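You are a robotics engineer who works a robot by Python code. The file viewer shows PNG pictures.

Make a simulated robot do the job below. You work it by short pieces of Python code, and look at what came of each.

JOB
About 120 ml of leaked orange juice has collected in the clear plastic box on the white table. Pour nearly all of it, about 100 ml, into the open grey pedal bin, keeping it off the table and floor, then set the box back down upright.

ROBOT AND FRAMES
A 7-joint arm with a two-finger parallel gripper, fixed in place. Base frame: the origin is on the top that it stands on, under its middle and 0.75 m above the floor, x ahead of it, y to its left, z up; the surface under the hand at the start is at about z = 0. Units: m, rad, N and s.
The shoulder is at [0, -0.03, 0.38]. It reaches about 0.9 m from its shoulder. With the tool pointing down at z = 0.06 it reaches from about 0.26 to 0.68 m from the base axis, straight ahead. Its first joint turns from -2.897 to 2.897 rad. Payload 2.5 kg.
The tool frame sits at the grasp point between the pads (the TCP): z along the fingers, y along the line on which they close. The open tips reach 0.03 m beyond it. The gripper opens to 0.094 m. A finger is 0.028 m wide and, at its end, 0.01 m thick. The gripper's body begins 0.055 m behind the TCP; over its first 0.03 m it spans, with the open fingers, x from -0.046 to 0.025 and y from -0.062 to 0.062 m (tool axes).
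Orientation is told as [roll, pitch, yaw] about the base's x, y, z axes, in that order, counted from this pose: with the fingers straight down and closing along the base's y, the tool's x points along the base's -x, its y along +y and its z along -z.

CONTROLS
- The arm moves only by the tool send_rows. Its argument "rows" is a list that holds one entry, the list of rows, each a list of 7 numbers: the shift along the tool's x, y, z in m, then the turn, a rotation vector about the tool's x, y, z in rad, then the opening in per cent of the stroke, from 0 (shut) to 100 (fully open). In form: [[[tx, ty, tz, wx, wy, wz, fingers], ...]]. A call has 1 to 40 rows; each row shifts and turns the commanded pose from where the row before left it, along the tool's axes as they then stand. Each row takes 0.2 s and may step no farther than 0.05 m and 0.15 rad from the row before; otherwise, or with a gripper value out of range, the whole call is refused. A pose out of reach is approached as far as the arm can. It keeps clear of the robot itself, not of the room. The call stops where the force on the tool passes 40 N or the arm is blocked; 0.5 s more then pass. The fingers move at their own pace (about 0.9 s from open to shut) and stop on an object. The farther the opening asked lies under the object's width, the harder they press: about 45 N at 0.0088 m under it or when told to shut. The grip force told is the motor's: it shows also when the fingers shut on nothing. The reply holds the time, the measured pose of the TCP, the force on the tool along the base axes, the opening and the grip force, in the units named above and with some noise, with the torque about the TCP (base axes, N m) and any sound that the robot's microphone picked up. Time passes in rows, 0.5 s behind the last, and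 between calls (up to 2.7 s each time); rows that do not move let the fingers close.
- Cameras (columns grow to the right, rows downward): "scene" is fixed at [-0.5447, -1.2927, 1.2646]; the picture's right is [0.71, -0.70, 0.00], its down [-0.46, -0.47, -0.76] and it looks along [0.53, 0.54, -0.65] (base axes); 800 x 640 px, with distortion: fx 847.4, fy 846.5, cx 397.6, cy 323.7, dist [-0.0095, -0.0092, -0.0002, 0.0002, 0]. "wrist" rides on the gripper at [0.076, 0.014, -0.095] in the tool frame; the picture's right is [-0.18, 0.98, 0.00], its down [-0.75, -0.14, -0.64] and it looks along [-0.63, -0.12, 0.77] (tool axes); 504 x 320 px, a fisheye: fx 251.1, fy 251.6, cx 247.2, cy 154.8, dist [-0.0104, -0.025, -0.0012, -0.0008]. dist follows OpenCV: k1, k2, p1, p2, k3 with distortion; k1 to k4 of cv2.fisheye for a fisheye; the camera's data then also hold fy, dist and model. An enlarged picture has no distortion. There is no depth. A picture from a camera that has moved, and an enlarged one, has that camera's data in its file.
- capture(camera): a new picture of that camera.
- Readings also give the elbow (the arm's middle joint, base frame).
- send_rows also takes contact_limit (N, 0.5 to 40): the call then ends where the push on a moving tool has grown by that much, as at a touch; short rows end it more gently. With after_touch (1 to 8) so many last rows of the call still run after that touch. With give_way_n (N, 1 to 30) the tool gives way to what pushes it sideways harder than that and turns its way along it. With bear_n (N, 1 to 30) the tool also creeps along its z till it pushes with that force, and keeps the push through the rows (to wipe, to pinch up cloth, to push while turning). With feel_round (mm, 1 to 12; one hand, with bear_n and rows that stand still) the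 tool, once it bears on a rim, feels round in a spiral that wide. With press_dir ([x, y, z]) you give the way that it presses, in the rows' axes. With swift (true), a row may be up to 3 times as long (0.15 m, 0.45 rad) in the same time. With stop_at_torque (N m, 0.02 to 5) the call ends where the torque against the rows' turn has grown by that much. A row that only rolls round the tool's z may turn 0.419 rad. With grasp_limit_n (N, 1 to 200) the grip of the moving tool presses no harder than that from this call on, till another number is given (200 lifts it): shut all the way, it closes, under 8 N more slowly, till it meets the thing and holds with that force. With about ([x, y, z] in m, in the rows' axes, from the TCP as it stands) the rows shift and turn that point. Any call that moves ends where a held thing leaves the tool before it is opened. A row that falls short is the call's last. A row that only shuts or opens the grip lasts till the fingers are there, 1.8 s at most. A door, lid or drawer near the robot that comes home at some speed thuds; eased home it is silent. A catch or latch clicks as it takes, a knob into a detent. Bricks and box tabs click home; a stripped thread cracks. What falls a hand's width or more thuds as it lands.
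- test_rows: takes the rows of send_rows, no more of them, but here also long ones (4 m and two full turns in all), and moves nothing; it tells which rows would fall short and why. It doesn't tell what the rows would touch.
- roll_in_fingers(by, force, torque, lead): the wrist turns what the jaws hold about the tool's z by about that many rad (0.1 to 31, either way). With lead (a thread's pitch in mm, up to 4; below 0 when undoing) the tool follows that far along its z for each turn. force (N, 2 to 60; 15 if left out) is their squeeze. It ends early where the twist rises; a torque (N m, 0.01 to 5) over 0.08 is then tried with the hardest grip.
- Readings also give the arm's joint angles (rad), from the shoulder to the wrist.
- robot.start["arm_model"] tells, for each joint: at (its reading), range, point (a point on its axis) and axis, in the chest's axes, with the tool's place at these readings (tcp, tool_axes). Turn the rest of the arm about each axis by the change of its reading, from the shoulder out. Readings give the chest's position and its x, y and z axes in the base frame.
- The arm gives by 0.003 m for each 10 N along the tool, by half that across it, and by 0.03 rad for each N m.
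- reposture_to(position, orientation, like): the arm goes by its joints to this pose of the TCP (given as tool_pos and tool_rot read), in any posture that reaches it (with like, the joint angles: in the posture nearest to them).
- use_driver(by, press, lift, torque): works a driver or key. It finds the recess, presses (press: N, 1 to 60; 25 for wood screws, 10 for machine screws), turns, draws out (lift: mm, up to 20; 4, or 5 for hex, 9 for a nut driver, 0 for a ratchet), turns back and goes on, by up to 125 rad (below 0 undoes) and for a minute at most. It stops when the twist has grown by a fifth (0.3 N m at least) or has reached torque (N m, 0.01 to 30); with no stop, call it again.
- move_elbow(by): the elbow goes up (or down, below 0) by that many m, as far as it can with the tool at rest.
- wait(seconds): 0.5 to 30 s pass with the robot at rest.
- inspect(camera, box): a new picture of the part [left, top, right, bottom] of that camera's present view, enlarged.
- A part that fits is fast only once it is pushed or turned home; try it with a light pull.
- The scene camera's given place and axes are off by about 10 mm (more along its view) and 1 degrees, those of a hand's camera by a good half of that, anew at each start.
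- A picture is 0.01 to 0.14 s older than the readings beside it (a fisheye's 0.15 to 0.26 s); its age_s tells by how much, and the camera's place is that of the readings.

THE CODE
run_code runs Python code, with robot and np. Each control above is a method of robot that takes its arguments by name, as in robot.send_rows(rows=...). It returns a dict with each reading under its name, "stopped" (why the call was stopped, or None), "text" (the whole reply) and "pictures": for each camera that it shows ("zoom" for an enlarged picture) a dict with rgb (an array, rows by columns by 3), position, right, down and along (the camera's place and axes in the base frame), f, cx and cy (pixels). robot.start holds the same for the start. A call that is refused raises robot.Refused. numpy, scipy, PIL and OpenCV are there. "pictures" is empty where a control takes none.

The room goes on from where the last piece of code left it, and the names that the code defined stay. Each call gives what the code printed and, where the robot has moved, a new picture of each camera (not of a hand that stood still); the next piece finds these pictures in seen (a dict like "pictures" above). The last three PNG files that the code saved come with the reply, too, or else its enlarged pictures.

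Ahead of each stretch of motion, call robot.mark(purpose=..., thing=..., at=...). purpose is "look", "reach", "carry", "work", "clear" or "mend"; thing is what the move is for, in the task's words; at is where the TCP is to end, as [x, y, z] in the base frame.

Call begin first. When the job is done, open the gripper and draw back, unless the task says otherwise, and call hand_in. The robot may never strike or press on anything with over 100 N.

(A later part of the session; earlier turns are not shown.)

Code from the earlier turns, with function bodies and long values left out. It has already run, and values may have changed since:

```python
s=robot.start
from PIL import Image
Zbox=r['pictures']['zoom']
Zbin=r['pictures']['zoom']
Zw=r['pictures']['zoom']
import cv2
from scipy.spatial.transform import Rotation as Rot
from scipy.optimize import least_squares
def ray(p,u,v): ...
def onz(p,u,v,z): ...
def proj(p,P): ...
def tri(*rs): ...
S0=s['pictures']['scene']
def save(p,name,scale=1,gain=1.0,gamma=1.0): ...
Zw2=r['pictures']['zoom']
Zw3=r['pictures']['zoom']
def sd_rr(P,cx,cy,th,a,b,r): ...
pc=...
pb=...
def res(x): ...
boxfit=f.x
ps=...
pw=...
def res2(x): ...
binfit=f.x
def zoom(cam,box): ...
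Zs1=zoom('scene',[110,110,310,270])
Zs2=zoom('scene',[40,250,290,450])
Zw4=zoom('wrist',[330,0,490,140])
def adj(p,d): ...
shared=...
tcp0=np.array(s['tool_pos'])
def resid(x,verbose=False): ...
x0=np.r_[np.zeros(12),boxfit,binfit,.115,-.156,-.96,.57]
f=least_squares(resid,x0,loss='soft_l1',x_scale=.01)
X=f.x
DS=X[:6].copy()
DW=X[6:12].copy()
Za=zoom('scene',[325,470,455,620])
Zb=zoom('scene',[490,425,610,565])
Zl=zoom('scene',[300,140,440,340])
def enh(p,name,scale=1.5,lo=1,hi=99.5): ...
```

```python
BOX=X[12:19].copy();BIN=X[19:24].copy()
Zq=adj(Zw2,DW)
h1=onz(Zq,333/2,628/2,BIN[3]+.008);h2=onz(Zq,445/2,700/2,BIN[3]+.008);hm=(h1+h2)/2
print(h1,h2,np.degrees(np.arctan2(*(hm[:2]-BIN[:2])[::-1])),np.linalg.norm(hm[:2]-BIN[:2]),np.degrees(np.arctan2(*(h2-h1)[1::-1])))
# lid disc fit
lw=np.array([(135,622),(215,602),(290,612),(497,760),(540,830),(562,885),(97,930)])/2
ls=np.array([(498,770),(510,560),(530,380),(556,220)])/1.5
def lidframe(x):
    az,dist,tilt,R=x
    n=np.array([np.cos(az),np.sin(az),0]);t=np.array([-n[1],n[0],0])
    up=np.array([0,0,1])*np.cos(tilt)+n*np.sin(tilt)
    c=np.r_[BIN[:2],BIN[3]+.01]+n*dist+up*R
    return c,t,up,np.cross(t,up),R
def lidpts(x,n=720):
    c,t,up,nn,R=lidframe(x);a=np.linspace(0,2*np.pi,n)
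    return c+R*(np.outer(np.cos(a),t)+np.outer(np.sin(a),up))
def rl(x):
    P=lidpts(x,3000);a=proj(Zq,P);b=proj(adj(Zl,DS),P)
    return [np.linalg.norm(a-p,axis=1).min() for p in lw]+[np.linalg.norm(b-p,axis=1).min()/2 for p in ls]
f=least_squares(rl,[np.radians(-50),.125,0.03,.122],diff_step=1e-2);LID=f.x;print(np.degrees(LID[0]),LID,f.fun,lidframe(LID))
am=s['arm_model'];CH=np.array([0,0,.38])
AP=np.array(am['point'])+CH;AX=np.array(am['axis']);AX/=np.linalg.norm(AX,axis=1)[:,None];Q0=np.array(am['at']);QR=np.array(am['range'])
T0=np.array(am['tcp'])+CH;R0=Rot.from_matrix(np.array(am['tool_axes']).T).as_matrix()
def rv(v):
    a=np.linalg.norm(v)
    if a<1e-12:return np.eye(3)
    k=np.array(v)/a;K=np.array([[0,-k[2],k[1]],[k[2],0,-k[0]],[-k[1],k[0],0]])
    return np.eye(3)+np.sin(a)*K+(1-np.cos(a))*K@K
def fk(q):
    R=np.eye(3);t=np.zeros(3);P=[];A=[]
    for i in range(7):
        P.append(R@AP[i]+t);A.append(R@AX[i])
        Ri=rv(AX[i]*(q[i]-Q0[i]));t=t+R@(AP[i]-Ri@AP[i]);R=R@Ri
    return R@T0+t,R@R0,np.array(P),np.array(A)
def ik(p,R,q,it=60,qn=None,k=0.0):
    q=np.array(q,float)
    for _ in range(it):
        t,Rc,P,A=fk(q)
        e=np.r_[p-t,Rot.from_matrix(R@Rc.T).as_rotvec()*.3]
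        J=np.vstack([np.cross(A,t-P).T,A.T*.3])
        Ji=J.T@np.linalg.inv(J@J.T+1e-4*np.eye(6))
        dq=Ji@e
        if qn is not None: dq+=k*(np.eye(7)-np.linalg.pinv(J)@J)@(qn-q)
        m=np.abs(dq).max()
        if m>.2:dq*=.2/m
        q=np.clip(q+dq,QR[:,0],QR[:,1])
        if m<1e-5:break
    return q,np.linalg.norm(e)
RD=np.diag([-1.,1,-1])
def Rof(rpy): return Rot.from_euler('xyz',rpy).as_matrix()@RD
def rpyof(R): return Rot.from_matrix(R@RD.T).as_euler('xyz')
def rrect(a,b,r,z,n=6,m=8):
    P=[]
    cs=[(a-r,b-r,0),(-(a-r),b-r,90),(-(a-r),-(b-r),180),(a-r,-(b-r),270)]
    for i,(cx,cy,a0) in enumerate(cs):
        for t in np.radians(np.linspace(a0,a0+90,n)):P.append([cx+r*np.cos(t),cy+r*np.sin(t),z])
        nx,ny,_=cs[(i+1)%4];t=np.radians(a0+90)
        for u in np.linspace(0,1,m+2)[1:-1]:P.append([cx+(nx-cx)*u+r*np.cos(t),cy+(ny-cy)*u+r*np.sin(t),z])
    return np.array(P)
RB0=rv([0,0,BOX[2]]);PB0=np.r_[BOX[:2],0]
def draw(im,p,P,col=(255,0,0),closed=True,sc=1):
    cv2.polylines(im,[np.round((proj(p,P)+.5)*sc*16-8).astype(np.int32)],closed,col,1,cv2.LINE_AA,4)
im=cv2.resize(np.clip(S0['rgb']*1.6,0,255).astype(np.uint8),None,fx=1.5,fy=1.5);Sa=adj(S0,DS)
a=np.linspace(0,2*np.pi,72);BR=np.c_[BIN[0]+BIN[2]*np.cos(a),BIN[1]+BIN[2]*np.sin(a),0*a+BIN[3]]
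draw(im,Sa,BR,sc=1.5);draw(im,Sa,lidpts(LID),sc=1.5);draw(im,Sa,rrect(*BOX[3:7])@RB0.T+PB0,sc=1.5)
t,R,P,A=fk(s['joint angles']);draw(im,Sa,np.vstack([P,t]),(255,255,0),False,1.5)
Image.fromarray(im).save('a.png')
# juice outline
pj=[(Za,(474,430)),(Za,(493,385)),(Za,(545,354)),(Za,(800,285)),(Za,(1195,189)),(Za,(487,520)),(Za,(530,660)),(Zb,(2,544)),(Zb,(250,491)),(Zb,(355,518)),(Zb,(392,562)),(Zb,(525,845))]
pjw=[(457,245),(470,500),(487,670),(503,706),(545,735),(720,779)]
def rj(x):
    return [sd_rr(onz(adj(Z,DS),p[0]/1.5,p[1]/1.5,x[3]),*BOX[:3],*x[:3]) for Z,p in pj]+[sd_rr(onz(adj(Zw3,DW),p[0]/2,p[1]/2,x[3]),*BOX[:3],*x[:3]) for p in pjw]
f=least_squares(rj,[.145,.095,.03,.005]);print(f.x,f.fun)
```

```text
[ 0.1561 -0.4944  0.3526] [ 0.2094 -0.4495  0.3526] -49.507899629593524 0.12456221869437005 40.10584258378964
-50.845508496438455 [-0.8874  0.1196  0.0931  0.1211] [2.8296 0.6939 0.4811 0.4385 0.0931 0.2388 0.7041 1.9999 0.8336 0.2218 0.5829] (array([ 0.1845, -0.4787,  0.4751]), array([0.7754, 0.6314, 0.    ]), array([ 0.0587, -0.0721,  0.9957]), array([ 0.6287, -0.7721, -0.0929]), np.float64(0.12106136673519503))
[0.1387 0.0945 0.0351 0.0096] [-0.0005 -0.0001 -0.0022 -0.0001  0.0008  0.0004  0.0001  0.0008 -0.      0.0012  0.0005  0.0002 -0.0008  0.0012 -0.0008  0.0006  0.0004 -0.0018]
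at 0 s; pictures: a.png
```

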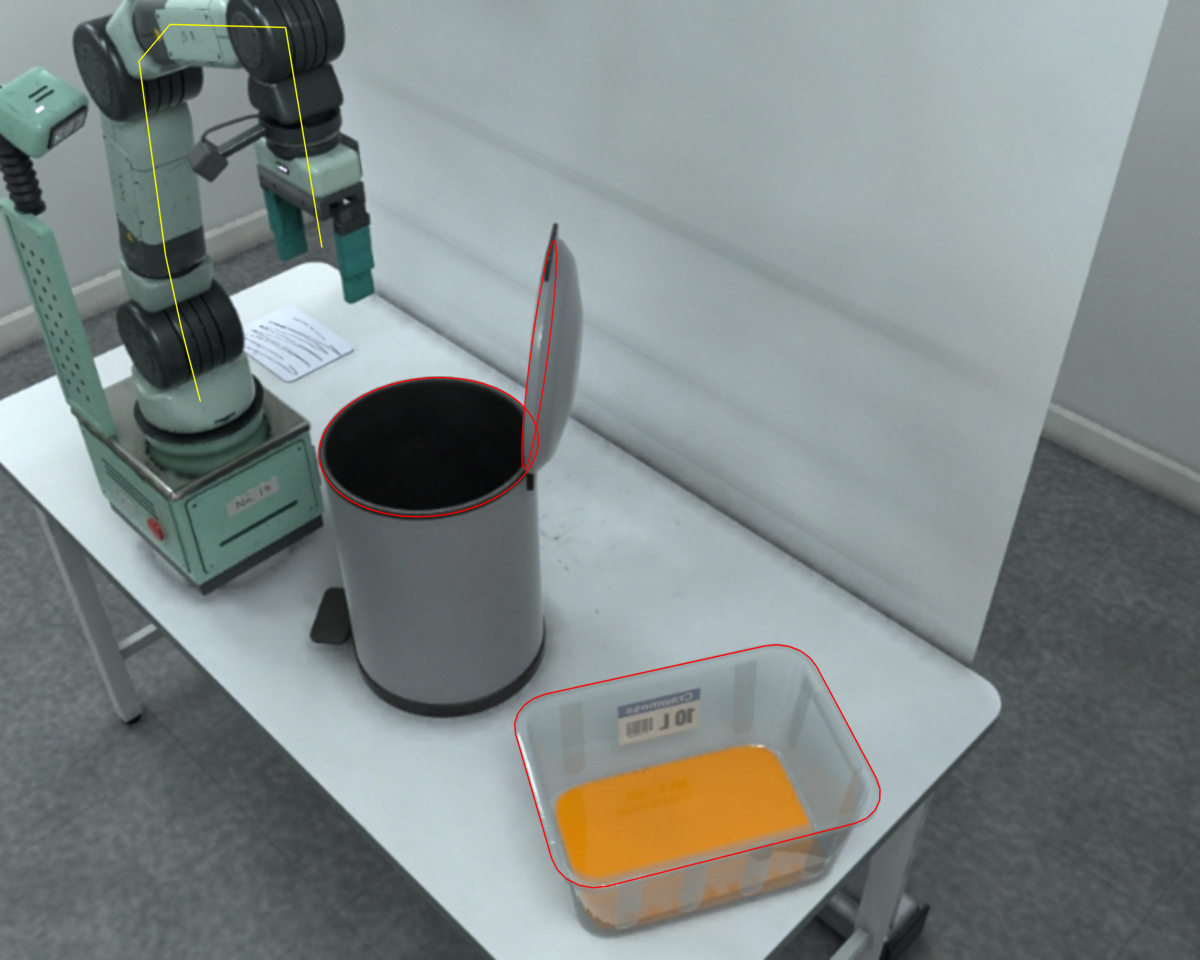

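```python
H=BOX[6];AO,BO,RO=BOX[3:6]
def grasp(lean,taper=np.radians(9),y0=0.0,depth=.02,flip=False):
    w=np.array([np.sin(taper),0,-np.cos(taper)]) # down the wall
    y=np.array([-np.cos(taper),0,-np.sin(taper)]) # outward normal
    z=w*np.cos(lean)+np.array([0,-1,0])*np.sin(lean)
    if flip:y=-y
    x=np.cross(y,z)
    p=np.array([-(AO-.007),y0,H])+w*depth
    return p,np.c_[x,y,z]
BOXP=np.vstack([rrect(AO,BO,RO,H)]+[rrect(.143+.025*u,.098+.018*u,.037,H*u) for u in(0,.25,.5,.75)]+[rrect(.143*u,.098*u,.03*u,0,2,4) for u in(.3,.65)])
lc,lt,lu,ln,lR=lidframe(LID)
def d_lid(P):
    D=P-lc;h=D@ln;r=np.hypot(D@lt,D@lu)
    d1=np.hypot(np.maximum(r-.124,0),np.maximum(np.abs(h-.007)-.008,0))
    d2=np.hypot(np.maximum(r-.1,0),np.maximum(np.abs(h-.018)-.018,0))
    d3=np.linalg.norm(np.maximum(np.abs(np.c_[D@lt,D@lu-.13,h])-[.035,.015,.005],0),axis=1)
    return np.minimum(np.minimum(d1,d2),d3)
def d_bin(P):
    r=np.hypot(P[:,0]-BIN[0],P[:,1]-BIN[1])
    return np.hypot(np.maximum(np.abs(r-.119)-.006,0),np.maximum(P[:,2]-BIN[3],0))
def armsph(q):
    t,R,P,A=fk(q);S=[]
    for u in np.linspace(0,.3,6):S.append(np.r_[P[1]+A[2]*u,.06 if u>0 else .085])
    for u in(-.03,.03):S.append(np.r_[P[3]+A[3]*u,.065])
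    for u in np.linspace(.05,.27,5):S.append(np.r_[P[5]-A[4]*u,.05])
    S.append(np.r_[P[5],.075]);n=len(S)
    for l,r in[((0,0,-.14),.05),((-.01,.035,-.085),.045),((-.01,-.035,-.085),.045),((.085,.014,-.105),.03),((0,0,-.03),.03),((0,0,.01),.03)]:S.append(np.r_[t+R@l,r])
    return np.array(S),n
def clear(q,pb=None,Rb=None):
    S,n=armsph(q);o={'arm-lid':(d_lid(S[:,:3])-S[:,3]).min(),'arm-bin':(d_bin(S[:,:3])-S[:,3]).min()}
    if pb is not None:
        B=BOXP@Rb.T+pb
        o['box-lid']=d_lid(B).min();o['box-bin']=d_bin(B).min()
        o['box-arm']=(np.linalg.norm(B[:,None]-S[None,:n,:3],axis=2)-S[:n,3]).min();o['low']=B[:,2].min()
    return {k:round(float(v),3) for k,v in o.items()}
def track(q,p1,R1,n=12):
    p0,Ra,_,_=fk(q);w=Rot.from_matrix(R1@Ra.T).as_rotvec()
    for u in np.linspace(0,1,n+1)[1:]:q,e=ik(p0+(p1-p0)*u,rv(w*u)@Ra,q)
    return q,e
AI,BI,RI=.166,.1145,.035
def lip(phi): return np.array([np.sign(np.cos(phi))*(AI-RI)+RI*np.cos(phi),np.sign(np.sin(phi))*(BI-RI)+RI*np.sin(phi),H])
def boxR(az,phi,tilt): return rv([0,0,az])@rv([0,tilt,0])@rv([0,0,-phi])
rad=np.radians
for lean in(0,10,20,30):
    pg,Rg=grasp(rad(lean));qg,e=track(Q0,PB0+RB0@pg,RB0@Rg);print('lean',lean,PB0+RB0@pg,qg,round(e,4),clear(qg))
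pg,Rg=grasp(rad(20));qg,e=track(Q0,PB0+RB0@pg,RB0@Rg)
for phi in(-30,-40,35,45):
  for az in(-50,-35,-20,-5,10):
    d=np.array([np.cos(rad(az)),np.sin(rad(az)),0]);L=np.r_[BIN[:2],BIN[3]+.07]-.03*d
    q,e=track(qg,np.array([-.28,-.45,.5]),RB0@Rg);print('phi',phi,'az',az)
    for tilt in(40,62,80):
        Rb=boxR(rad(az),rad(phi),rad(tilt));pb=L-Rb@lip(rad(phi))
        q,e=track(q,pb+Rb@pg,Rb@Rg,6)
        if tilt>50:print('   ',tilt,np.round(pb+Rb@pg,2),np.round(q,2),round(e,3),clear(q,pb,Rb))
```

```text
922  0.1876  0.7488 -0.0405  1.0458 -2.7348] 0.0 {'arm-lid': 0.109, 'arm-bin': 0.041}
lean 10 [-0.0413 -0.7102  0.1325] [ 1.7361  1.1705  0.1816  1.0297 -0.1385  0.7284 -2.6379] 0.0 {'arm-lid': 0.096, 'arm-bin': 0.074}
lean 20 [-0.0413 -0.7102  0.1325] [ 1.699   1.0961  0.1341  1.2251 -0.2853  0.456  -2.461 ] 0.0 {'arm-lid': 0.083, 'arm-bin': 0.063}
lean 30 [-0.0413 -0.7102  0.1325] [ 1.5846  1.0546 -0.0218  1.3714 -0.4908  0.2069 -2.1543] 0.0 {'arm-lid': 0.062, 'arm-bin': 0.034}
phi -30 az -50
    62 [-0.09 -0.27  0.7 ] [ 1.54 -0.07  0.07  1.46 -0.74  2.01 -3.  ] 0.063 {'arm-lid': 0.227, 'arm-bin': 0.154, 'box-lid': 0.148, 'box-bin': 0.039, 'box-arm': 0.021, 'low': 0.369}
    80 [-0.03 -0.35  0.74] [ 0.93  0.35 -0.59  0.94 -0.9   2.01 -3.  ] 0.202 {'arm-lid': 0.152, 'arm-bin': 0.154, 'box-lid': 0.151, 'box-bin': 0.071, 'box-arm': -0.02, 'low': 0.405}
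phi -30 az -35
    62 [-0.11 -0.33  0.7 ] [-0.08 -0.18 -1.32  1.41 -0.95  2.01 -3.  ] 0.067 {'arm-lid': 0.22, 'arm-bin': 0.154, 'box-lid': 0.144, 'box-bin': 0.039, 'box-arm': 0.023, 'low': 0.369}
    80 [-0.03 -0.38  0.74] [-1.64 -0.36 -2.57  0.86 -1.27  2.01 -3.  ] 0.232 {'arm-lid': 0.129, 'arm-bin': 0.154, 'box-lid': 0.145, 'box-bin': 0.071, 'box-arm': -0.031, 'low': 0.405}
phi -30 az -20
    62 [-0.12 -0.38  0.7 ] [ 1.02  0.03 -0.48  1.36 -0.8   1.77 -3.  ] 0.153 {'arm-lid': 0.21, 'arm-bin': 0.154, 'box-lid': 0.135, 'box-bin': 0.039, 'box-arm': 0.073, 'low': 0.369}
    80 [-0.03 -0.42  0.74] [ 1.57  0.28  0.53  1.07 -1.26  2.01 -3.  ] 0.169 {'arm-lid': 0.129, 'arm-bin': 0.154, 'box-lid': 0.127, 'box-bin': 0.071, 'box-arm': 0.009, 'low': 0.405}
phi -30 az -5
    62 [-0.11 -0.44  0.7 ] [ 2.55  0.51  1.77  1.28 -1.38  2.01 -3.  ] 0.133 {'arm-lid': 0.188, 'arm-bin': 0.154, 'box-lid': 0.122, 'box-bin': 0.039, 'box-arm': 0.023, 'low': 0.369}
    80 [-0.01 -0.45  0.74] [ 1.86  0.32  1.02  1.14 -1.41  2.01 -3.  ] 0.173 {'arm-lid': 0.121, 'arm-bin': 0.154, 'box-lid': 0.095, 'box-bin': 0.071, 'box-arm': 0.022, 'low': 0.405}
phi -30 az 10
    62 [-0.08 -0.49  0.7 ] [ 2.41  0.62  1.82  1.23 -1.54  2.01 -3.  ] 0.181 {'arm-lid': 0.166, 'arm-bin': 0.154, 'box-lid': 0.087, 'box-bin': 0.039, 'box-arm': 0.035, 'low': 0.369}
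    80 [ 0.01 -0.47  0.74] [ 2.04  0.39  1.39  1.22 -1.56  2.01 -3.  ] 0.187 {'arm-lid': 0.115, 'arm-bin': 0.154, 'box-lid': 0.062, 'box-bin': 0.071, 'box-arm': 0.036, 'low': 0.405}
phi -40 az -50
    62 [-0.12 -0.31  0.68] [-0.35 -0.14 -1.77  1.36 -0.79  2.01 -3.  ] 0.089 {'arm-lid': 0.224, 'arm-bin': 0.154, 'box-lid': 0.148, 'box-bin': 0.039, 'box-arm': 0.014, 'low': 0.369}
    80 [-0.06 -0.38  0.72] [-1.66 -0.62 -2.57  0.25 -1.52  2.01 -3.  ] 0.366 {'arm-lid': 0.189, 'arm-bin': 0.154, 'box-lid': 0.151, 'box-bin': 0.071, 'box-arm': -0.057, 'low': 0.405}
phi -40 az -35
    62 [-0.13 -0.37  0.68] [ 2.56  0.33  1.39  1.25 -1.02  2.01 -3.  ] 0.114 {'arm-lid': 0.211, 'arm-bin': 0.154, 'box-lid': 0.144, 'box-bin': 0.039, 'box-arm': 0.011, 'low': 0.369}
    80 [-0.06 -0.42  0.72] [ 1.45  0.45  0.2   0.74 -1.15  2.01 -3.  ] 0.246 {'arm-lid': 0.144, 'arm-bin': 0.154, 'box-lid': 0.145, 'box-bin': 0.071, 'box-arm': -0.031, 'low': 0.405}
phi -40 az -20
    62 [-0.13 -0.43  0.68] [ 2.4   0.47  1.45  1.14 -1.24  2.01 -3.  ] 0.154 {'arm-lid': 0.189, 'arm-bin': 0.154, 'box-lid': 0.135, 'box-bin': 0.039, 'box-arm': 0.013, 'low': 0.369}
    80 [-0.04 -0.46  0.72] [ 1.54  0.46  0.5   0.8  -1.31  2.01 -3.  ] 0.241 {'arm-lid': 0.12, 'arm-bin': 0.154, 'box-lid': 0.114, 'box-bin': 0.071, 'box-arm': -0.012, 'low': 0.405}
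phi -40 az -5
    62 [-0.1  -0.49  0.68] [ 2.25  0.58  1.5   1.05 -1.42  2.01 -3.  ] 0.2 {'arm-lid': 0.165, 'arm-bin': 0.154, 'box-lid': 0.106, 'box-bin': 0.039, 'box-arm': 0.018, 'low': 0.369}
    80 [-0.01 -0.5   0.72] [ 1.63  0.47  0.78  0.89 -1.45  2.01 -3.  ] 0.244 {'arm-lid': 0.097, 'arm-bin': 0.154, 'box-lid': 0.077, 'box-bin': 0.071, 'box-arm': 0.002, 'low': 0.405}
phi -40 az 10
    62 [-0.07 -0.54  0.68] [ 2.13  0.65  1.55  1.   -1.56  2.01 -3.  ] 0.247 {'arm-lid': 0.136, 'arm-bin': 0.154, 'box-lid': 0.066, 'box-bin': 0.039, 'box-arm': 0.008, 'low': 0.369}
    80 [ 0.02 -0.52  0.72] [ 1.72  0.49  1.05  0.99 -1.57  2.01 -3.  ] 0.253 {'arm-lid': 0.079, 'arm-bin': 0.154, 'box-lid': 0.039, 'box-bin': 0.071, 'box-arm': 0.005, 'low': 0.405}
phi 35 az -50
    62 [ 0.05 -0.16  0.69] [ 2.86 -1.01  0.83  1.77 -0.5   1.84 -2.74] 0.0 {'arm-lid': 0.189, 'arm-bin': 0.154, 'box-lid': 0.148, 'box-bin': 0.039, 'box-arm': 0.057, 'low': 0.369}
    80 [ 0.11 -0.23  0.73] [ 2.86 -0.85  1.25  1.5  -0.8   2.01 -2.73] 0.057 {'arm-lid': 0.167, 'arm-bin': 0.154, 'box-lid': 0.151, 'box-bin': 0.07, 'box-arm': 0.073, 'low': 0.405}
phi 35 az -35
    62 [-0.   -0.18  0.69] [ 2.86 -1.05  0.7   1.88 -0.4   1.5  -2.91] 0.0 {'arm-lid': 0.214, 'arm-bin': 0.154, 'box-lid': 0.145, 'box-bin': 0.039, 'box-arm': 0.077, 'low': 0.369}
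    80 [ 0.08 -0.23  0.73] [ 2.86 -0.94  1.04  1.66 -0.68  1.71 -2.81] 0.0 {'arm-lid': 0.157, 'arm-bin': 0.154, 'box-lid': 0.136, 'box-bin': 0.07, 'box-arm': 0.091, 'low': 0.405}
phi 35 az -20
    62 [-0.05 -0.21  0.69] [ 2.73 -0.95  0.65  1.97 -0.42  1.24 -2.92] 0.0 {'arm-lid': 0.236, 'arm-bin': 0.154, 'box-lid': 0.119, 'box-bin': 0.039, 'box-arm': 0.097, 'low': 0.369}
    80 [ 0.04 -0.24  0.73] [ 2.83 -1.06  0.85  1.81 -0.52  1.32 -2.96] 0.0 {'arm-lid': 0.186, 'arm-bin': 0.154, 'box-lid': 0.097, 'box-bin': 0.07, 'box-arm': 0.097, 'low': 0.405}
phi 35 az -5
    62 [-0.09 -0.26  0.69] [ 2.41 -0.74  0.57  2.02 -0.63  1.08 -2.79] 0.0 {'arm-lid': 0.254, 'arm-bin': 0.154, 'box-lid': 0.079, 'box-bin': 0.039, 'box-arm': 0.097, 'low': 0.369}
    80 [ 0.01 -0.26  0.73] [ 2.52 -0.87  0.83  1.93 -0.74  1.17 -2.77] 0.0 {'arm-lid': 0.213, 'arm-bin': 0.154, 'box-lid': 0.055, 'box-bin': 0.07, 'box-arm': 0.097, 'low': 0.405}
phi 35 az 10
    62 [-0.11 -0.31  0.69] [ 1.9  -0.54  0.3   2.04 -0.93  1.01 -2.66] 0.0 {'arm-lid': 0.264, 'arm-bin': 0.154, 'box-lid': 0.034, 'box-bin': 0.039, 'box-arm': 0.097, 'low': 0.369}
    80 [-0.02 -0.29  0.73] [ 1.99 -0.61  0.63  2.03 -1.11  1.17 -2.55] 0.0 {'arm-lid': 0.225, 'arm-bin': 0.154, 'box-lid': 0.012, 'box-bin': 0.07, 'box-arm': 0.097, 'low': 0.405}
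phi 45 az -50
    62 [ 0.1  -0.13  0.67] [ 2.86 -1.17  0.82  1.8  -0.48  1.89 -2.67] 0.0 {'arm-lid': 0.191, 'arm-bin': 0.154, 'box-lid': 0.148, 'box-bin': 0.039, 'box-arm': 0.049, 'low': 0.369}
    80 [ 0.15 -0.2   0.71] [ 2.86 -1.02  1.17  1.56 -0.75  2.01 -2.67] 0.04 {'arm-lid': 0.16, 'arm-bin': 0.154, 'box-lid': 0.151, 'box-bin': 0.071, 'box-arm': 0.07, 'low': 0.406}
phi 45 az -35
    62 [ 0.04 -0.14  0.67] [ 2.86 -1.24  0.66  1.95 -0.37  1.53 -2.85] 0.0 {'arm-lid': 0.222, 'arm-bin': 0.154, 'box-lid': 0.144, 'box-bin': 0.039, 'box-arm': 0.051, 'low': 0.369}
    80 [ 0.11 -0.19  0.71] [ 2.86 -1.18  0.93  1.75 -0.59  1.65 -2.78] 0.0 {'arm-lid': 0.167, 'arm-bin': 0.154, 'box-lid': 0.144, 'box-bin': 0.071, 'box-arm': 0.097, 'low': 0.406}
phi 45 az -20
    62 [-0.02 -0.17  0.67] [ 2.8  -1.18  0.57  2.07 -0.3   1.21 -2.94] 0.0 {'arm-lid': 0.249, 'arm-bin': 0.154, 'box-lid': 0.133, 'box-bin': 0.039, 'box-arm': 0.09, 'low': 0.369}
    80 [ 0.06 -0.2   0.71] [ 2.86 -1.3   0.72  1.93 -0.39  1.25 -2.97] 0.0 {'arm-lid': 0.201, 'arm-bin': 0.154, 'box-lid': 0.108, 'box-bin': 0.071, 'box-arm': 0.097, 'low': 0.406}
phi 45 az -5
    62 [-0.07 -0.21  0.67] [ 2.52 -0.98  0.53  2.16 -0.49  0.99 -2.79] 0.0 {'arm-lid': 0.272, 'arm-bin': 0.154, 'box-lid': 0.096, 'box-bin': 0.039, 'box-arm': 0.097, 'low': 0.369}
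    80 [ 0.01 -0.22  0.71] [ 2.59 -1.14  0.72  2.08 -0.57  1.03 -2.79] 0.0 {'arm-lid': 0.235, 'arm-bin': 0.154, 'box-lid': 0.069, 'box-bin': 0.071, 'box-arm': 0.097, 'low': 0.406}
phi 45 az 10
    62 [-0.11 -0.26  0.67] [ 2.15 -0.76  0.37  2.2  -0.79  0.84 -2.62] 0.0 {'arm-lid': 0.289, 'arm-bin': 0.154, 'box-lid': 0.055, 'box-bin': 0.039, 'box-arm': 0.097, 'low': 0.369}
    80 [-0.02 -0.24  0.71] [ 2.24 -0.93  0.62  2.2  -0.9   0.89 -2.54] 0.0 {'arm-lid': 0.253, 'arm-bin': 0.154, 'box-lid': 0.03, 'box-bin': 0.071, 'box-arm': 0.097, 'low': 0.406}
at 0 s; pictures: none, as the robot has not moved
```

```python
import time;t0=time.time()
def marg(q): return np.minimum(q-QR[:,0],QR[:,1]-q).min()
out=[]
for flip in(False,True):
 for lean in(0,10):
  pg,Rg=grasp(rad(lean),flip=flip);qg,e=track(Q0,PB0+RB0@pg,RB0@Rg);print(flip,lean,qg,clear(qg))
  qm,e=track(qg,np.array([-.28,-.45,.5]),RB0@Rg)
  for phi in(-45,-30,30,45):
   for az in(-35,-20,-5,10,25):
    d=np.array([np.cos(rad(az)),np.sin(rad(az)),0]);L=np.r_[BIN[:2],BIN[3]+.07]-.03*d
    q=qm;ok=True;cl=[];ms=[];qs=[]
    for tilt in(40,62,80):
        Rb=boxR(rad(az),rad(phi),rad(tilt));pb=L-Rb@lip(rad(phi))
        q,e=track(q,pb+Rb@pg,Rb@Rg,4)
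        if e>.002:ok=False;break
        ms.append(marg(q));qs.append(q)
        if tilt>50:cl.append(clear(q,pb,Rb))
    if ok:
        print('  ',flip,lean,phi,az,'marg %.2f'%min(ms),np.round(qs[-1],2),{k:min(c[k] for c in cl) for k in ('arm-lid','box-lid','box-arm')})
print(time.time()-t0)
```

```text
False 0 [ 1.7391  1.2922  0.1876  0.7488 -0.0405  1.0458 -2.7348] {'arm-lid': 0.109, 'arm-bin': 0.041}
   False 0 30 -20 marg 0.00 [ 2.86 -0.59  1.21  1.51 -0.76  1.9  -2.76] {'arm-lid': 0.157, 'box-lid': 0.093, 'box-arm': 0.1}
   False 0 30 -5 marg 0.02 [ 2.51 -0.4   1.12  1.61 -0.92  1.8  -2.66] {'arm-lid': 0.176, 'box-lid': 0.049, 'box-arm': 0.109}
   False 0 45 -20 marg 0.00 [ 2.86 -1.03  0.86  1.72 -0.47  1.67 -2.82] {'arm-lid': 0.19, 'box-lid': 0.108, 'box-arm': 0.09}
   False 0 45 -5 marg 0.07 [ 2.68 -0.96  0.79  1.86 -0.51  1.42 -2.8 ] {'arm-lid': 0.217, 'box-lid': 0.069, 'box-arm': 0.109}
   False 0 45 10 marg 0.09 [ 2.19 -0.69  0.69  1.96 -0.82  1.36 -2.56] {'arm-lid': 0.239, 'box-lid': 0.03, 'box-arm': 0.109}
False 10 [ 1.7361  1.1705  0.1816  1.0297 -0.1385  0.7284 -2.6379] {'arm-lid': 0.096, 'arm-bin': 0.074}
   False 10 30 -20 marg 0.01 [ 2.85 -0.79  1.04  1.63 -0.65  1.61 -2.88] {'arm-lid': 0.163, 'box-lid': 0.093, 'box-arm': 0.106}
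   False 10 30 -5 marg 0.06 [ 2.43 -0.52  0.99  1.74 -0.92  1.57 -2.69] {'arm-lid': 0.186, 'box-lid': 0.049, 'box-arm': 0.106}
   False 10 30 10 marg 0.00 [ 1.67 -0.33  0.54  1.83 -1.19  1.59 -2.58] {'arm-lid': 0.203, 'box-lid': 0.004, 'box-arm': 0.106}
   False 10 45 -35 marg 0.00 [ 2.86 -1.02  1.02  1.66 -0.62  1.87 -2.69] {'arm-lid': 0.167, 'box-lid': 0.144, 'box-arm': 0.051}
   False 10 45 -20 marg 0.00 [ 2.86 -1.17  0.79  1.82 -0.43  1.46 -2.9 ] {'arm-lid': 0.198, 'box-lid': 0.108, 'box-arm': 0.09}
   False 10 45 -5 marg 0.17 [ 2.57 -1.    0.78  1.97 -0.6   1.27 -2.73] {'arm-lid': 0.227, 'box-lid': 0.069, 'box-arm': 0.106}
   False 10 45 10 marg 0.13 [ 2.24 -0.83  0.66  2.08 -0.83  1.11 -2.58] {'arm-lid': 0.246, 'box-lid': 0.03, 'box-arm': 0.106}
   False 10 45 25 marg 0.10 [ 1.59 -0.63  0.33  2.15 -1.2   1.16 -2.39] {'arm-lid': 0.256, 'box-lid': 0.0, 'box-arm': 0.106}
True 0 [ 1.5858  1.2975 -0.2597  0.7488  0.4487  1.0794  0.2212] {'arm-lid': 0.077, 'arm-bin': 0.03}
   True 0 -45 -5 marg 0.00 [ 1.06  0.71 -0.57  0.62 -1.01  2.01 -1.02] {'arm-lid': 0.069, 'box-lid': 0.069, 'box-arm': -0.021}
   True 0 -45 10 marg 0.14 [ 0.98  0.65 -0.45  0.71 -1.06  1.86 -0.99] {'arm-lid': 0.049, 'box-lid': 0.028, 'box-arm': 0.027}
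   True 0 -45 25 marg 0.25 [ 0.84  0.58 -0.47  0.85 -1.05  1.68 -0.98] {'arm-lid': 0.037, 'box-lid': 0.0, 'box-arm': 0.089}
   True 0 -30 -5 marg 0.00 [ 0.87  0.42 -0.56  1.   -1.1   2.01 -0.62] {'arm-lid': 0.103, 'box-lid': 0.095, 'box-arm': 0.03}
   True 0 -30 10 marg 0.11 [ 0.96  0.35 -0.26  1.07 -1.21  1.89 -0.62] {'arm-lid': 0.091, 'box-lid': 0.062, 'box-arm': 0.06}
   True 0 -30 25 marg 0.31 [ 0.87  0.29 -0.27  1.16 -1.2   1.7  -0.64] {'arm-lid': 0.084, 'box-lid': 0.032, 'box-arm': 0.109}
   True 0 30 10 marg 0.16 [ 1.4  -0.19  0.36  1.7  -1.2   1.85  0.58] {'arm-lid': 0.188, 'box-lid': 0.004, 'box-arm': 0.109}
   True 0 30 25 marg 0.47 [ 1.36 -0.27  0.25  1.77 -1.19  1.54  0.46] {'arm-lid': 0.19, 'box-lid': 0.0, 'box-arm': 0.109}
   True 0 45 -20 marg 0.00 [ 2.47 -0.61  1.09  1.72 -0.78  2.01  0.79] {'arm-lid': 0.19, 'box-lid': 0.108, 'box-arm': 0.09}
   True 0 45 -5 marg 0.01 [ 1.82 -0.39  0.77  1.86 -0.99  2.    0.94] {'arm-lid': 0.217, 'box-lid': 0.069, 'box-arm': 0.107}
   True 0 45 10 marg 0.38 [ 1.76 -0.51  0.57  1.96 -1.02  1.62  0.78] {'arm-lid': 0.233, 'box-lid': 0.03, 'box-arm': 0.109}
   True 0 45 25 marg 0.53 [ 1.73 -0.57  0.4   2.03 -1.03  1.26  0.64] {'arm-lid': 0.241, 'box-lid': 0.0, 'box-arm': 0.109}
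True 10 [ 1.5205  1.1809 -0.285   1.0297  0.4707  0.7656  0.1792] {'arm-lid': 0.061, 'arm-bin': 0.058}
   True 10 -45 -5 marg 0.05 [ 1.09  0.6  -0.36  0.71 -1.03  1.96 -0.92] {'arm-lid': 0.079, 'box-lid': 0.069, 'box-arm': -0.016}
   True 10 -45 10 marg 0.23 [ 0.98  0.56 -0.38  0.79 -0.99  1.78 -0.96] {'arm-lid': 0.059, 'box-lid': 0.028, 'box-arm': 0.035}
   True 10 -45 25 marg 0.34 [ 0.87  0.49 -0.39  0.91 -0.98  1.6  -0.98] {'arm-lid': 0.048, 'box-lid': 0.0, 'box-arm': 0.092}
   True 10 -30 -20 marg 0.00 [ 0.71  0.42 -0.87  1.04 -0.92  2.01 -0.58] {'arm-lid': 0.125, 'box-lid': 0.127, 'box-arm': 0.035}
   True 10 -30 -5 marg 0.01 [ 1.09  0.3  -0.12  1.08 -1.18  1.99 -0.53] {'arm-lid': 0.113, 'box-lid': 0.095, 'box-arm': 0.043}
   True 10 -30 10 marg 0.22 [ 1.    0.26 -0.16  1.14 -1.16  1.79 -0.59] {'arm-lid': 0.104, 'box-lid': 0.062, 'box-arm': 0.08}
   True 10 -30 25 marg 0.42 [ 0.93  0.2  -0.18  1.22 -1.14  1.59 -0.64] {'arm-lid': 0.098, 'box-lid': 0.032, 'box-arm': 0.106}
   True 10 30 -20 marg 0.00 [ 2.49 -0.36  1.24  1.63 -1.02  2.01  0.62] {'arm-lid': 0.163, 'box-lid': 0.093, 'box-arm': 0.081}
   True 10 30 -5 marg 0.04 [ 1.64 -0.2   0.63  1.74 -1.22  1.97  0.67] {'arm-lid': 0.186, 'box-lid': 0.049, 'box-arm': 0.09}
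   True 10 30 10 marg 0.39 [ 1.59 -0.31  0.49  1.83 -1.21  1.62  0.57] {'arm-lid': 0.194, 'box-lid': 0.004, 'box-arm': 0.106}
   True 10 30 25 marg 0.67 [ 1.56 -0.38  0.36  1.89 -1.2   1.27  0.47] {'arm-lid': 0.197, 'box-lid': 0.0, 'box-arm': 0.106}
   True 10 45 -35 marg 0.00 [ 2.75 -0.85  1.15  1.66 -0.73  2.01  0.63] {'arm-lid': 0.167, 'box-lid': 0.144, 'box-arm': 0.051}
   True 10 45 -20 marg 0.00 [ 2.29 -0.54  1.1   1.82 -0.93  2.01  0.9 ] {'arm-lid': 0.198, 'box-lid': 0.108, 'box-arm': 0.09}
   True 10 45 -5 marg 0.25 [ 1.98 -0.56  0.83  1.96 -1.01  1.75  0.86] {'arm-lid': 0.223, 'box-lid': 0.069, 'box-arm': 0.106}
   True 10 45 10 marg 0.47 [ 1.93 -0.67  0.62  2.08 -1.03  1.35  0.74] {'arm-lid': 0.237, 'box-lid': 0.03, 'box-arm': 0.106}
   True 10 45 25 marg 0.41 [ 1.93 -0.72  0.44  2.15 -1.03  0.93  0.62] {'arm-lid': 0.247, 'box-lid': 0.0, 'box-arm': 0.106}
3.3637750148773193
at 0 s; pictures: none, as the robot has not moved
```

```python
pg,Rg=grasp(rad(10),flip=True)
PG=PB0+RB0@pg;RG=RB0@Rg
CMD=[np.array(s['tool_pos']),Rof(s['tool_rot'])]
def mkrows(poses,start=None):
    p,R=start or CMD;rows=[]
    for p1,R1,g in poses:
        rows.append([*map(float,R.T@(p1-p)),*map(float,Rot.from_matrix(R.T@R1).as_rotvec()),float(g)]);p,R=p1,R1
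    return rows
def go(poses,**kw):
    global CMD,last
    rows=mkrows(poses);last=robot.send_rows(rows=[rows],**kw);print(last['text'])
    pm,Rm=np.array(last['tool_pos']),Rof(last['tool_rot'])
    print('err',pm-poses[-1][0],Rot.from_matrix(Rm@poses[-1][1].T).as_rotvec())
    CMD=[pm,Rm] if last['stopped'] else [poses[-1][0],poses[-1][1]]
    return last
def sm(u): return u*u*(3-2*u)
def bez(P,u):
    P=[np.array(p,float) for p in P]
    while len(P)>1:P=[a*(1-u)+b*u for a,b in zip(P[:-1],P[1:])]
    return P[0]
def slerp(Ra,Rb,u): return rv(Rot.from_matrix(Rb@Ra.T).as_rotvec()*u)@Ra
PRE=PG-RG[:,2]*.10
N=22;poses=[]
for u in sm(np.linspace(0,1,N+1)[1:]):
    poses.append((bez([CMD[0],[-.07,-.52,.62],PRE+[-.03,.03,.18],PRE],u),slerp(CMD[1],RG,u),100-35*u))
q=Q0.copy();cl=[]
for p,R,g in poses:q,e=ik(p,R,q);cl.append(clear(q))
print({k:min(c[k] for c in cl) for k in cl[0]},q)
rows=np.array(mkrows(poses));print(np.linalg.norm(rows[:,:3],axis=1).max(),np.linalg.norm(rows[:,3:6],axis=1).max())
tr=robot.test_rows(rows=[rows.tolist()]);print(tr['text'])
if min(min(c.values()) for c in cl)>.05 and np.linalg.norm(rows[:,3:6],axis=1).max()<.15:
    robot.mark(purpose='reach',thing='clear plastic box',at=PG.tolist())
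    go(poses);print(clear(np.array(last['joint angles'])))
```

```text
{'arm-lid': 0.071, 'arm-bin': 0.084} [ 1.5026  0.9596 -0.3085  1.1779  0.4352  0.8423  0.1762]
0.03944552840502622 0.14303490920190837
every row is in reach
time: 4.9
tool_pos: [-0.048, -0.6872, 0.2298]
tool_rot: [0.158, -0.167, -2.106]
contact_force: [0.2, 0.5, 0.5]
wrist_torque: [-0.01, 0.02, 0.01]
width: 0.061
gripper_force: 0.0
joint angles: [1.492, 0.967, -0.337, 1.171, 0.464, 0.857, 0.161]
elbow: [0.0116, -0.3505, 0.5582]
joints allow a turn about the tool's z of: [3.142, -3.84]
chest position: [-0.0007, -0.0001, 0.3804]
chest axes: [[1.0, 0.0, 0.0], [0.0, 1.0, 0.0], [0.0, 0.0, 1.0]]
err [-0.0018  0.0003  0.    ] [ 0.0053 -0.0015  0.0013]
{'arm-lid': 0.071, 'arm-bin': 0.088}
at 5 s; pictures: scene, wrist
```

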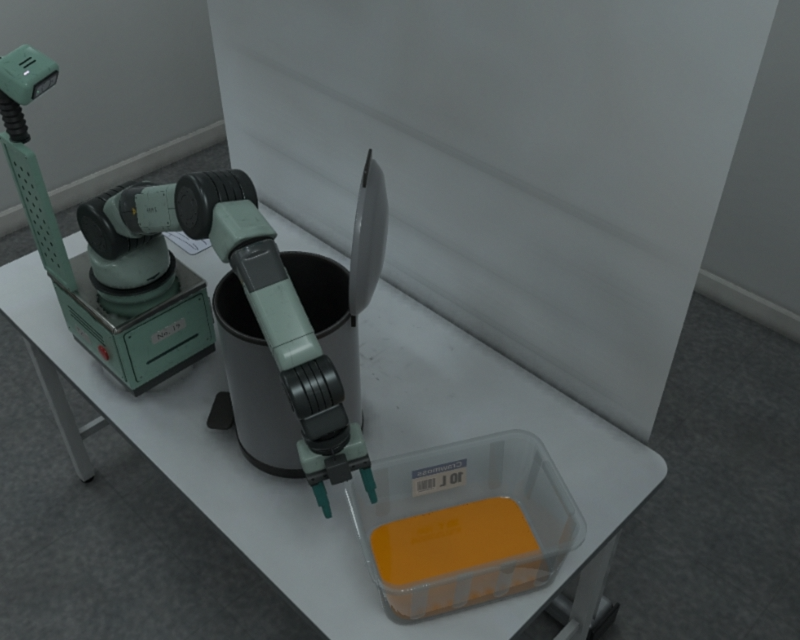

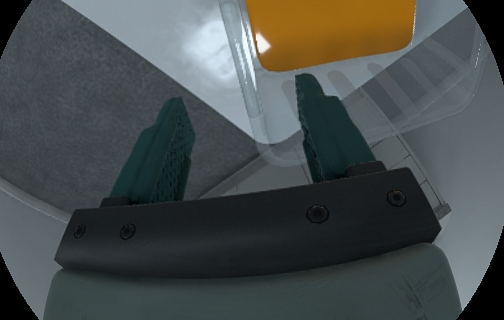

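```python
Rs=Rof(s['tool_rot']);DWT=np.r_[Rs.T@DW[:3],Rs.T@DW[3:]]
def wadj(p,R,d=None):
    d=DWT if d is None else d
    return adj(p,np.r_[R@d[:3],R@d[3:]])
R1m=Rof(last['tool_rot']);P1m=np.array(last['tool_pos']);W1=seen['wrist'];S1=seen['scene']
def overlay(p,pb,Rb,name,sc=2,gain=1.6,extra=None):
    im=cv2.resize(np.clip(p['rgb']*gain,0,255).astype(np.uint8),None,fx=sc,fy=sc,interpolation=cv2.INTER_CUBIC)
    for P,c in[(rrect(AO,BO,RO,H,6,30),(255,0,0)),(rrect(AI,BI,RI,H,6,30),(255,255,0)),(rrect(.1387,.0945,.035,.0096,6,30),(0,0,255))]:draw(im,p,P@Rb.T+pb,c,sc=sc)
    if extra is not None:
        for E in extra:draw(im,p,E,(0,255,0),sc=sc)
    Image.fromarray(im).save(name)
overlay(wadj(W1,R1m),PB0,RB0,'a.png',2.5,extra=[np.array([P1m+R1m@[x,y,.03] for x,y in[(.014,.0305),(-.014,.0305),(-.014,-.0305),(.014,-.0305)]])])
save(W1,'b.png',2.5,1.7)
Zw5=zoom('wrist',[190,0,370,180]);enh(Zw5,'c.png',2)
```

```text
at 5 s; pictures: a.png, b.png, c.png
```

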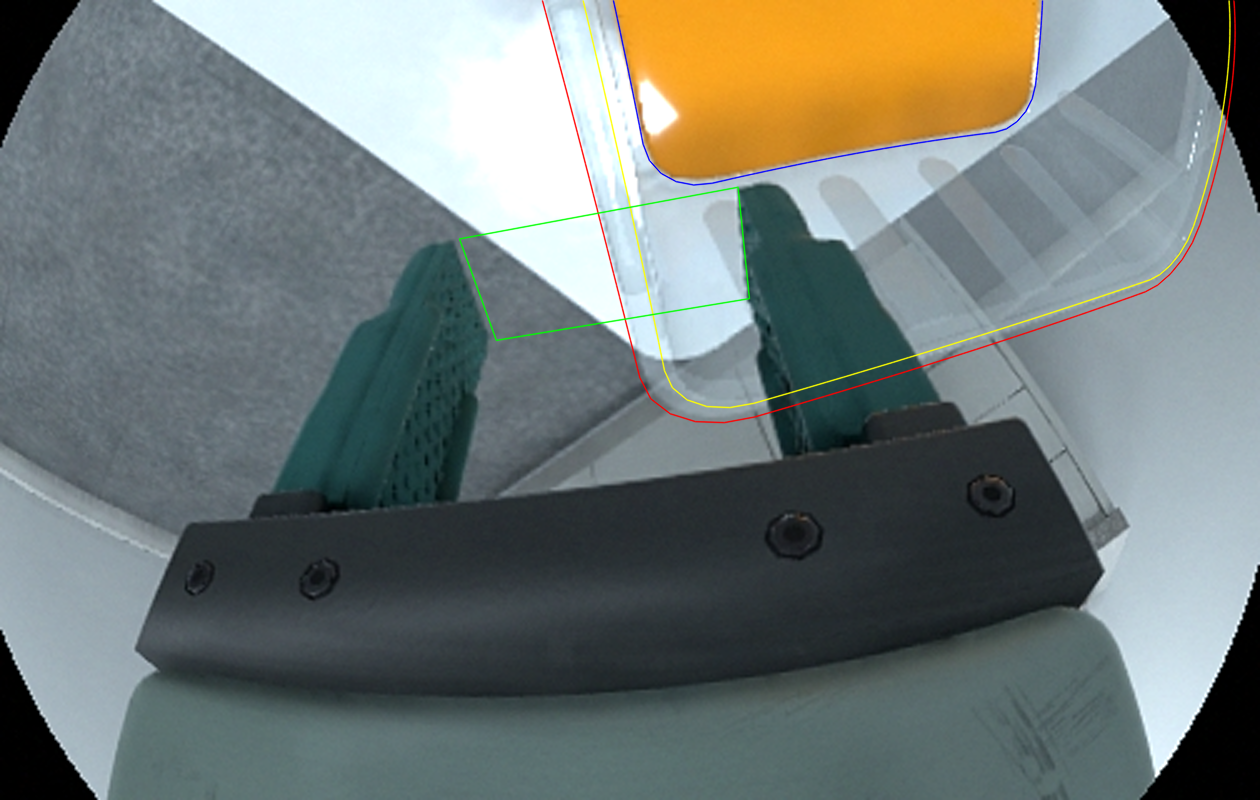

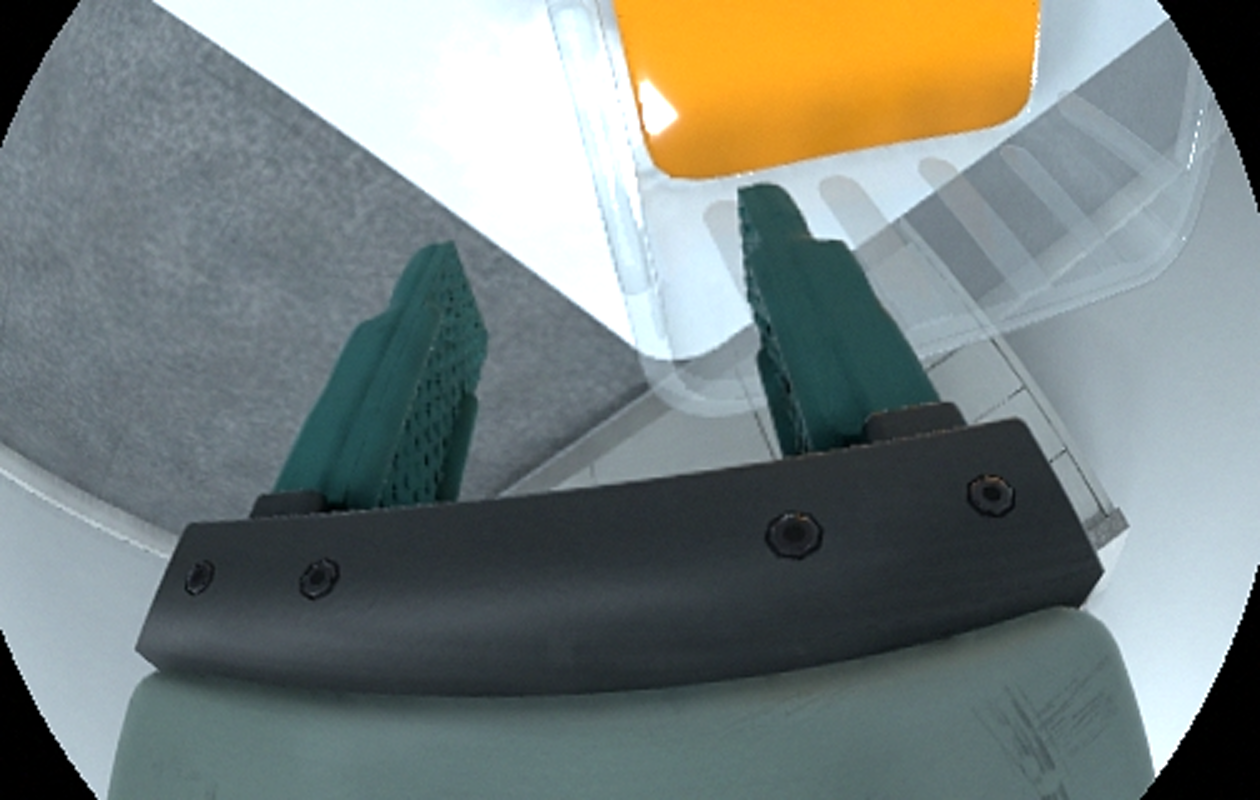

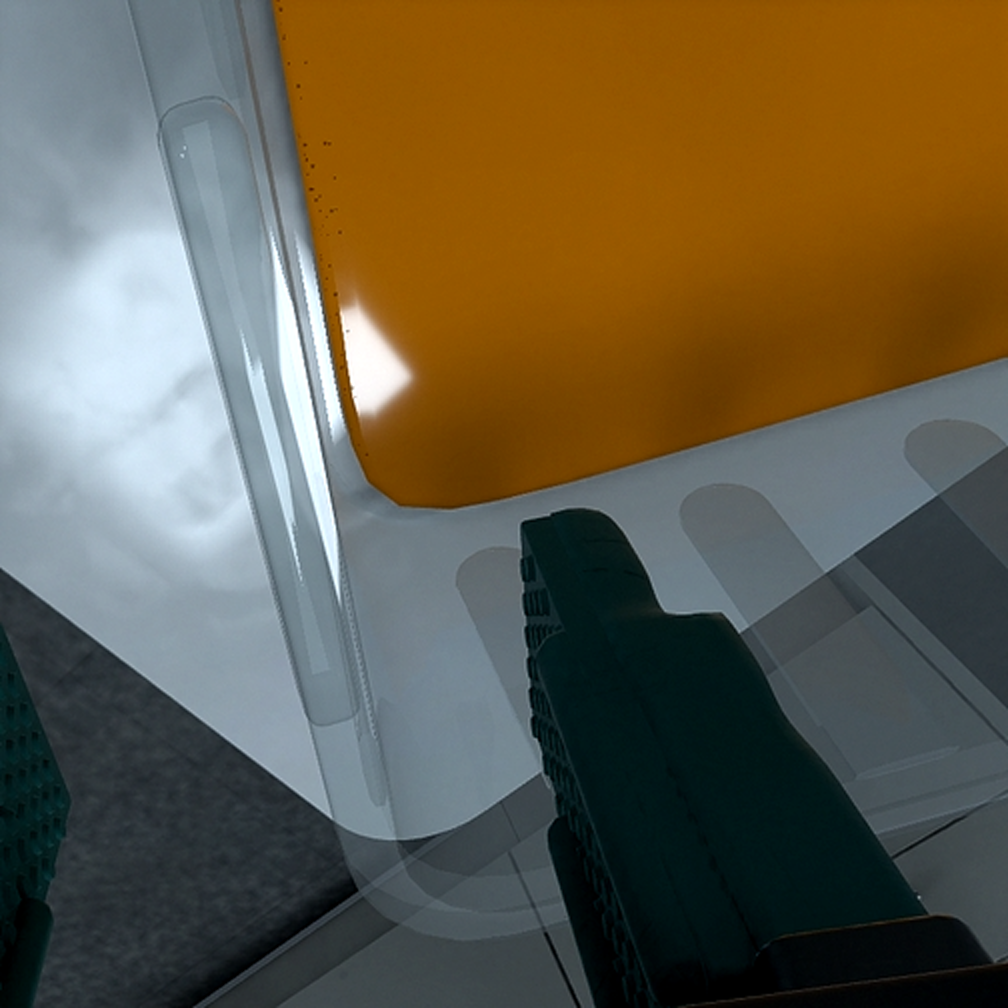

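```python
Zw6=zoom('wrist',[350,0,490,140]);enh(Zw6,'a.png',2.2);print({k:v for k,v in Zw6.items() if k!='rgb'})
Zc=zoom('scene',[440,490,600,620]);enh(Zc,'b.png')
Zq=wadj(Zw5,R1m)
tob=lambda P:RB0.T@(P-PB0)
for nm,p in[('outer',(128,2)),('outer',(220,380)),('outer',(330,815)),('outer',(520,935)),('inner',(228,2)),('inner',(245,2)),('inner',(395,830)),('inner',(520,907)),('handle',(195,100)),('handle',(332,724))]:
    print(nm,tob(onz(Zq,p[0]/2,p[1]/2,H if nm!='handle' else H-.015)))
```

```text
{'position': array([-0.0026, -0.6091,  0.3124]), 'right': array([ 0.7546, -0.6302,  0.1829]), 'down': array([-0.5344, -0.4284,  0.7286]), 'along': array([-0.3808, -0.6475, -0.6601]), 'f': 242.1, 'cx': -15.4, 'cy': 519.0, 'age_s': 0.187}
outer [-0.1748  0.071   0.1523]
outer [-0.1749  0.0274  0.1523]
outer [-0.1743 -0.0635  0.1523]
outer [-0.1363 -0.1207  0.1523]
inner [-0.1637  0.0685  0.1523]
inner [-0.1617  0.0681  0.1523]
inner [-0.1618 -0.073   0.1523]
inner [-0.1359 -0.11    0.1523]
handle [-0.1687  0.0569  0.1373]
handle [-0.1689 -0.0531  0.1373]
at 5 s; pictures: a.png, b.png
```

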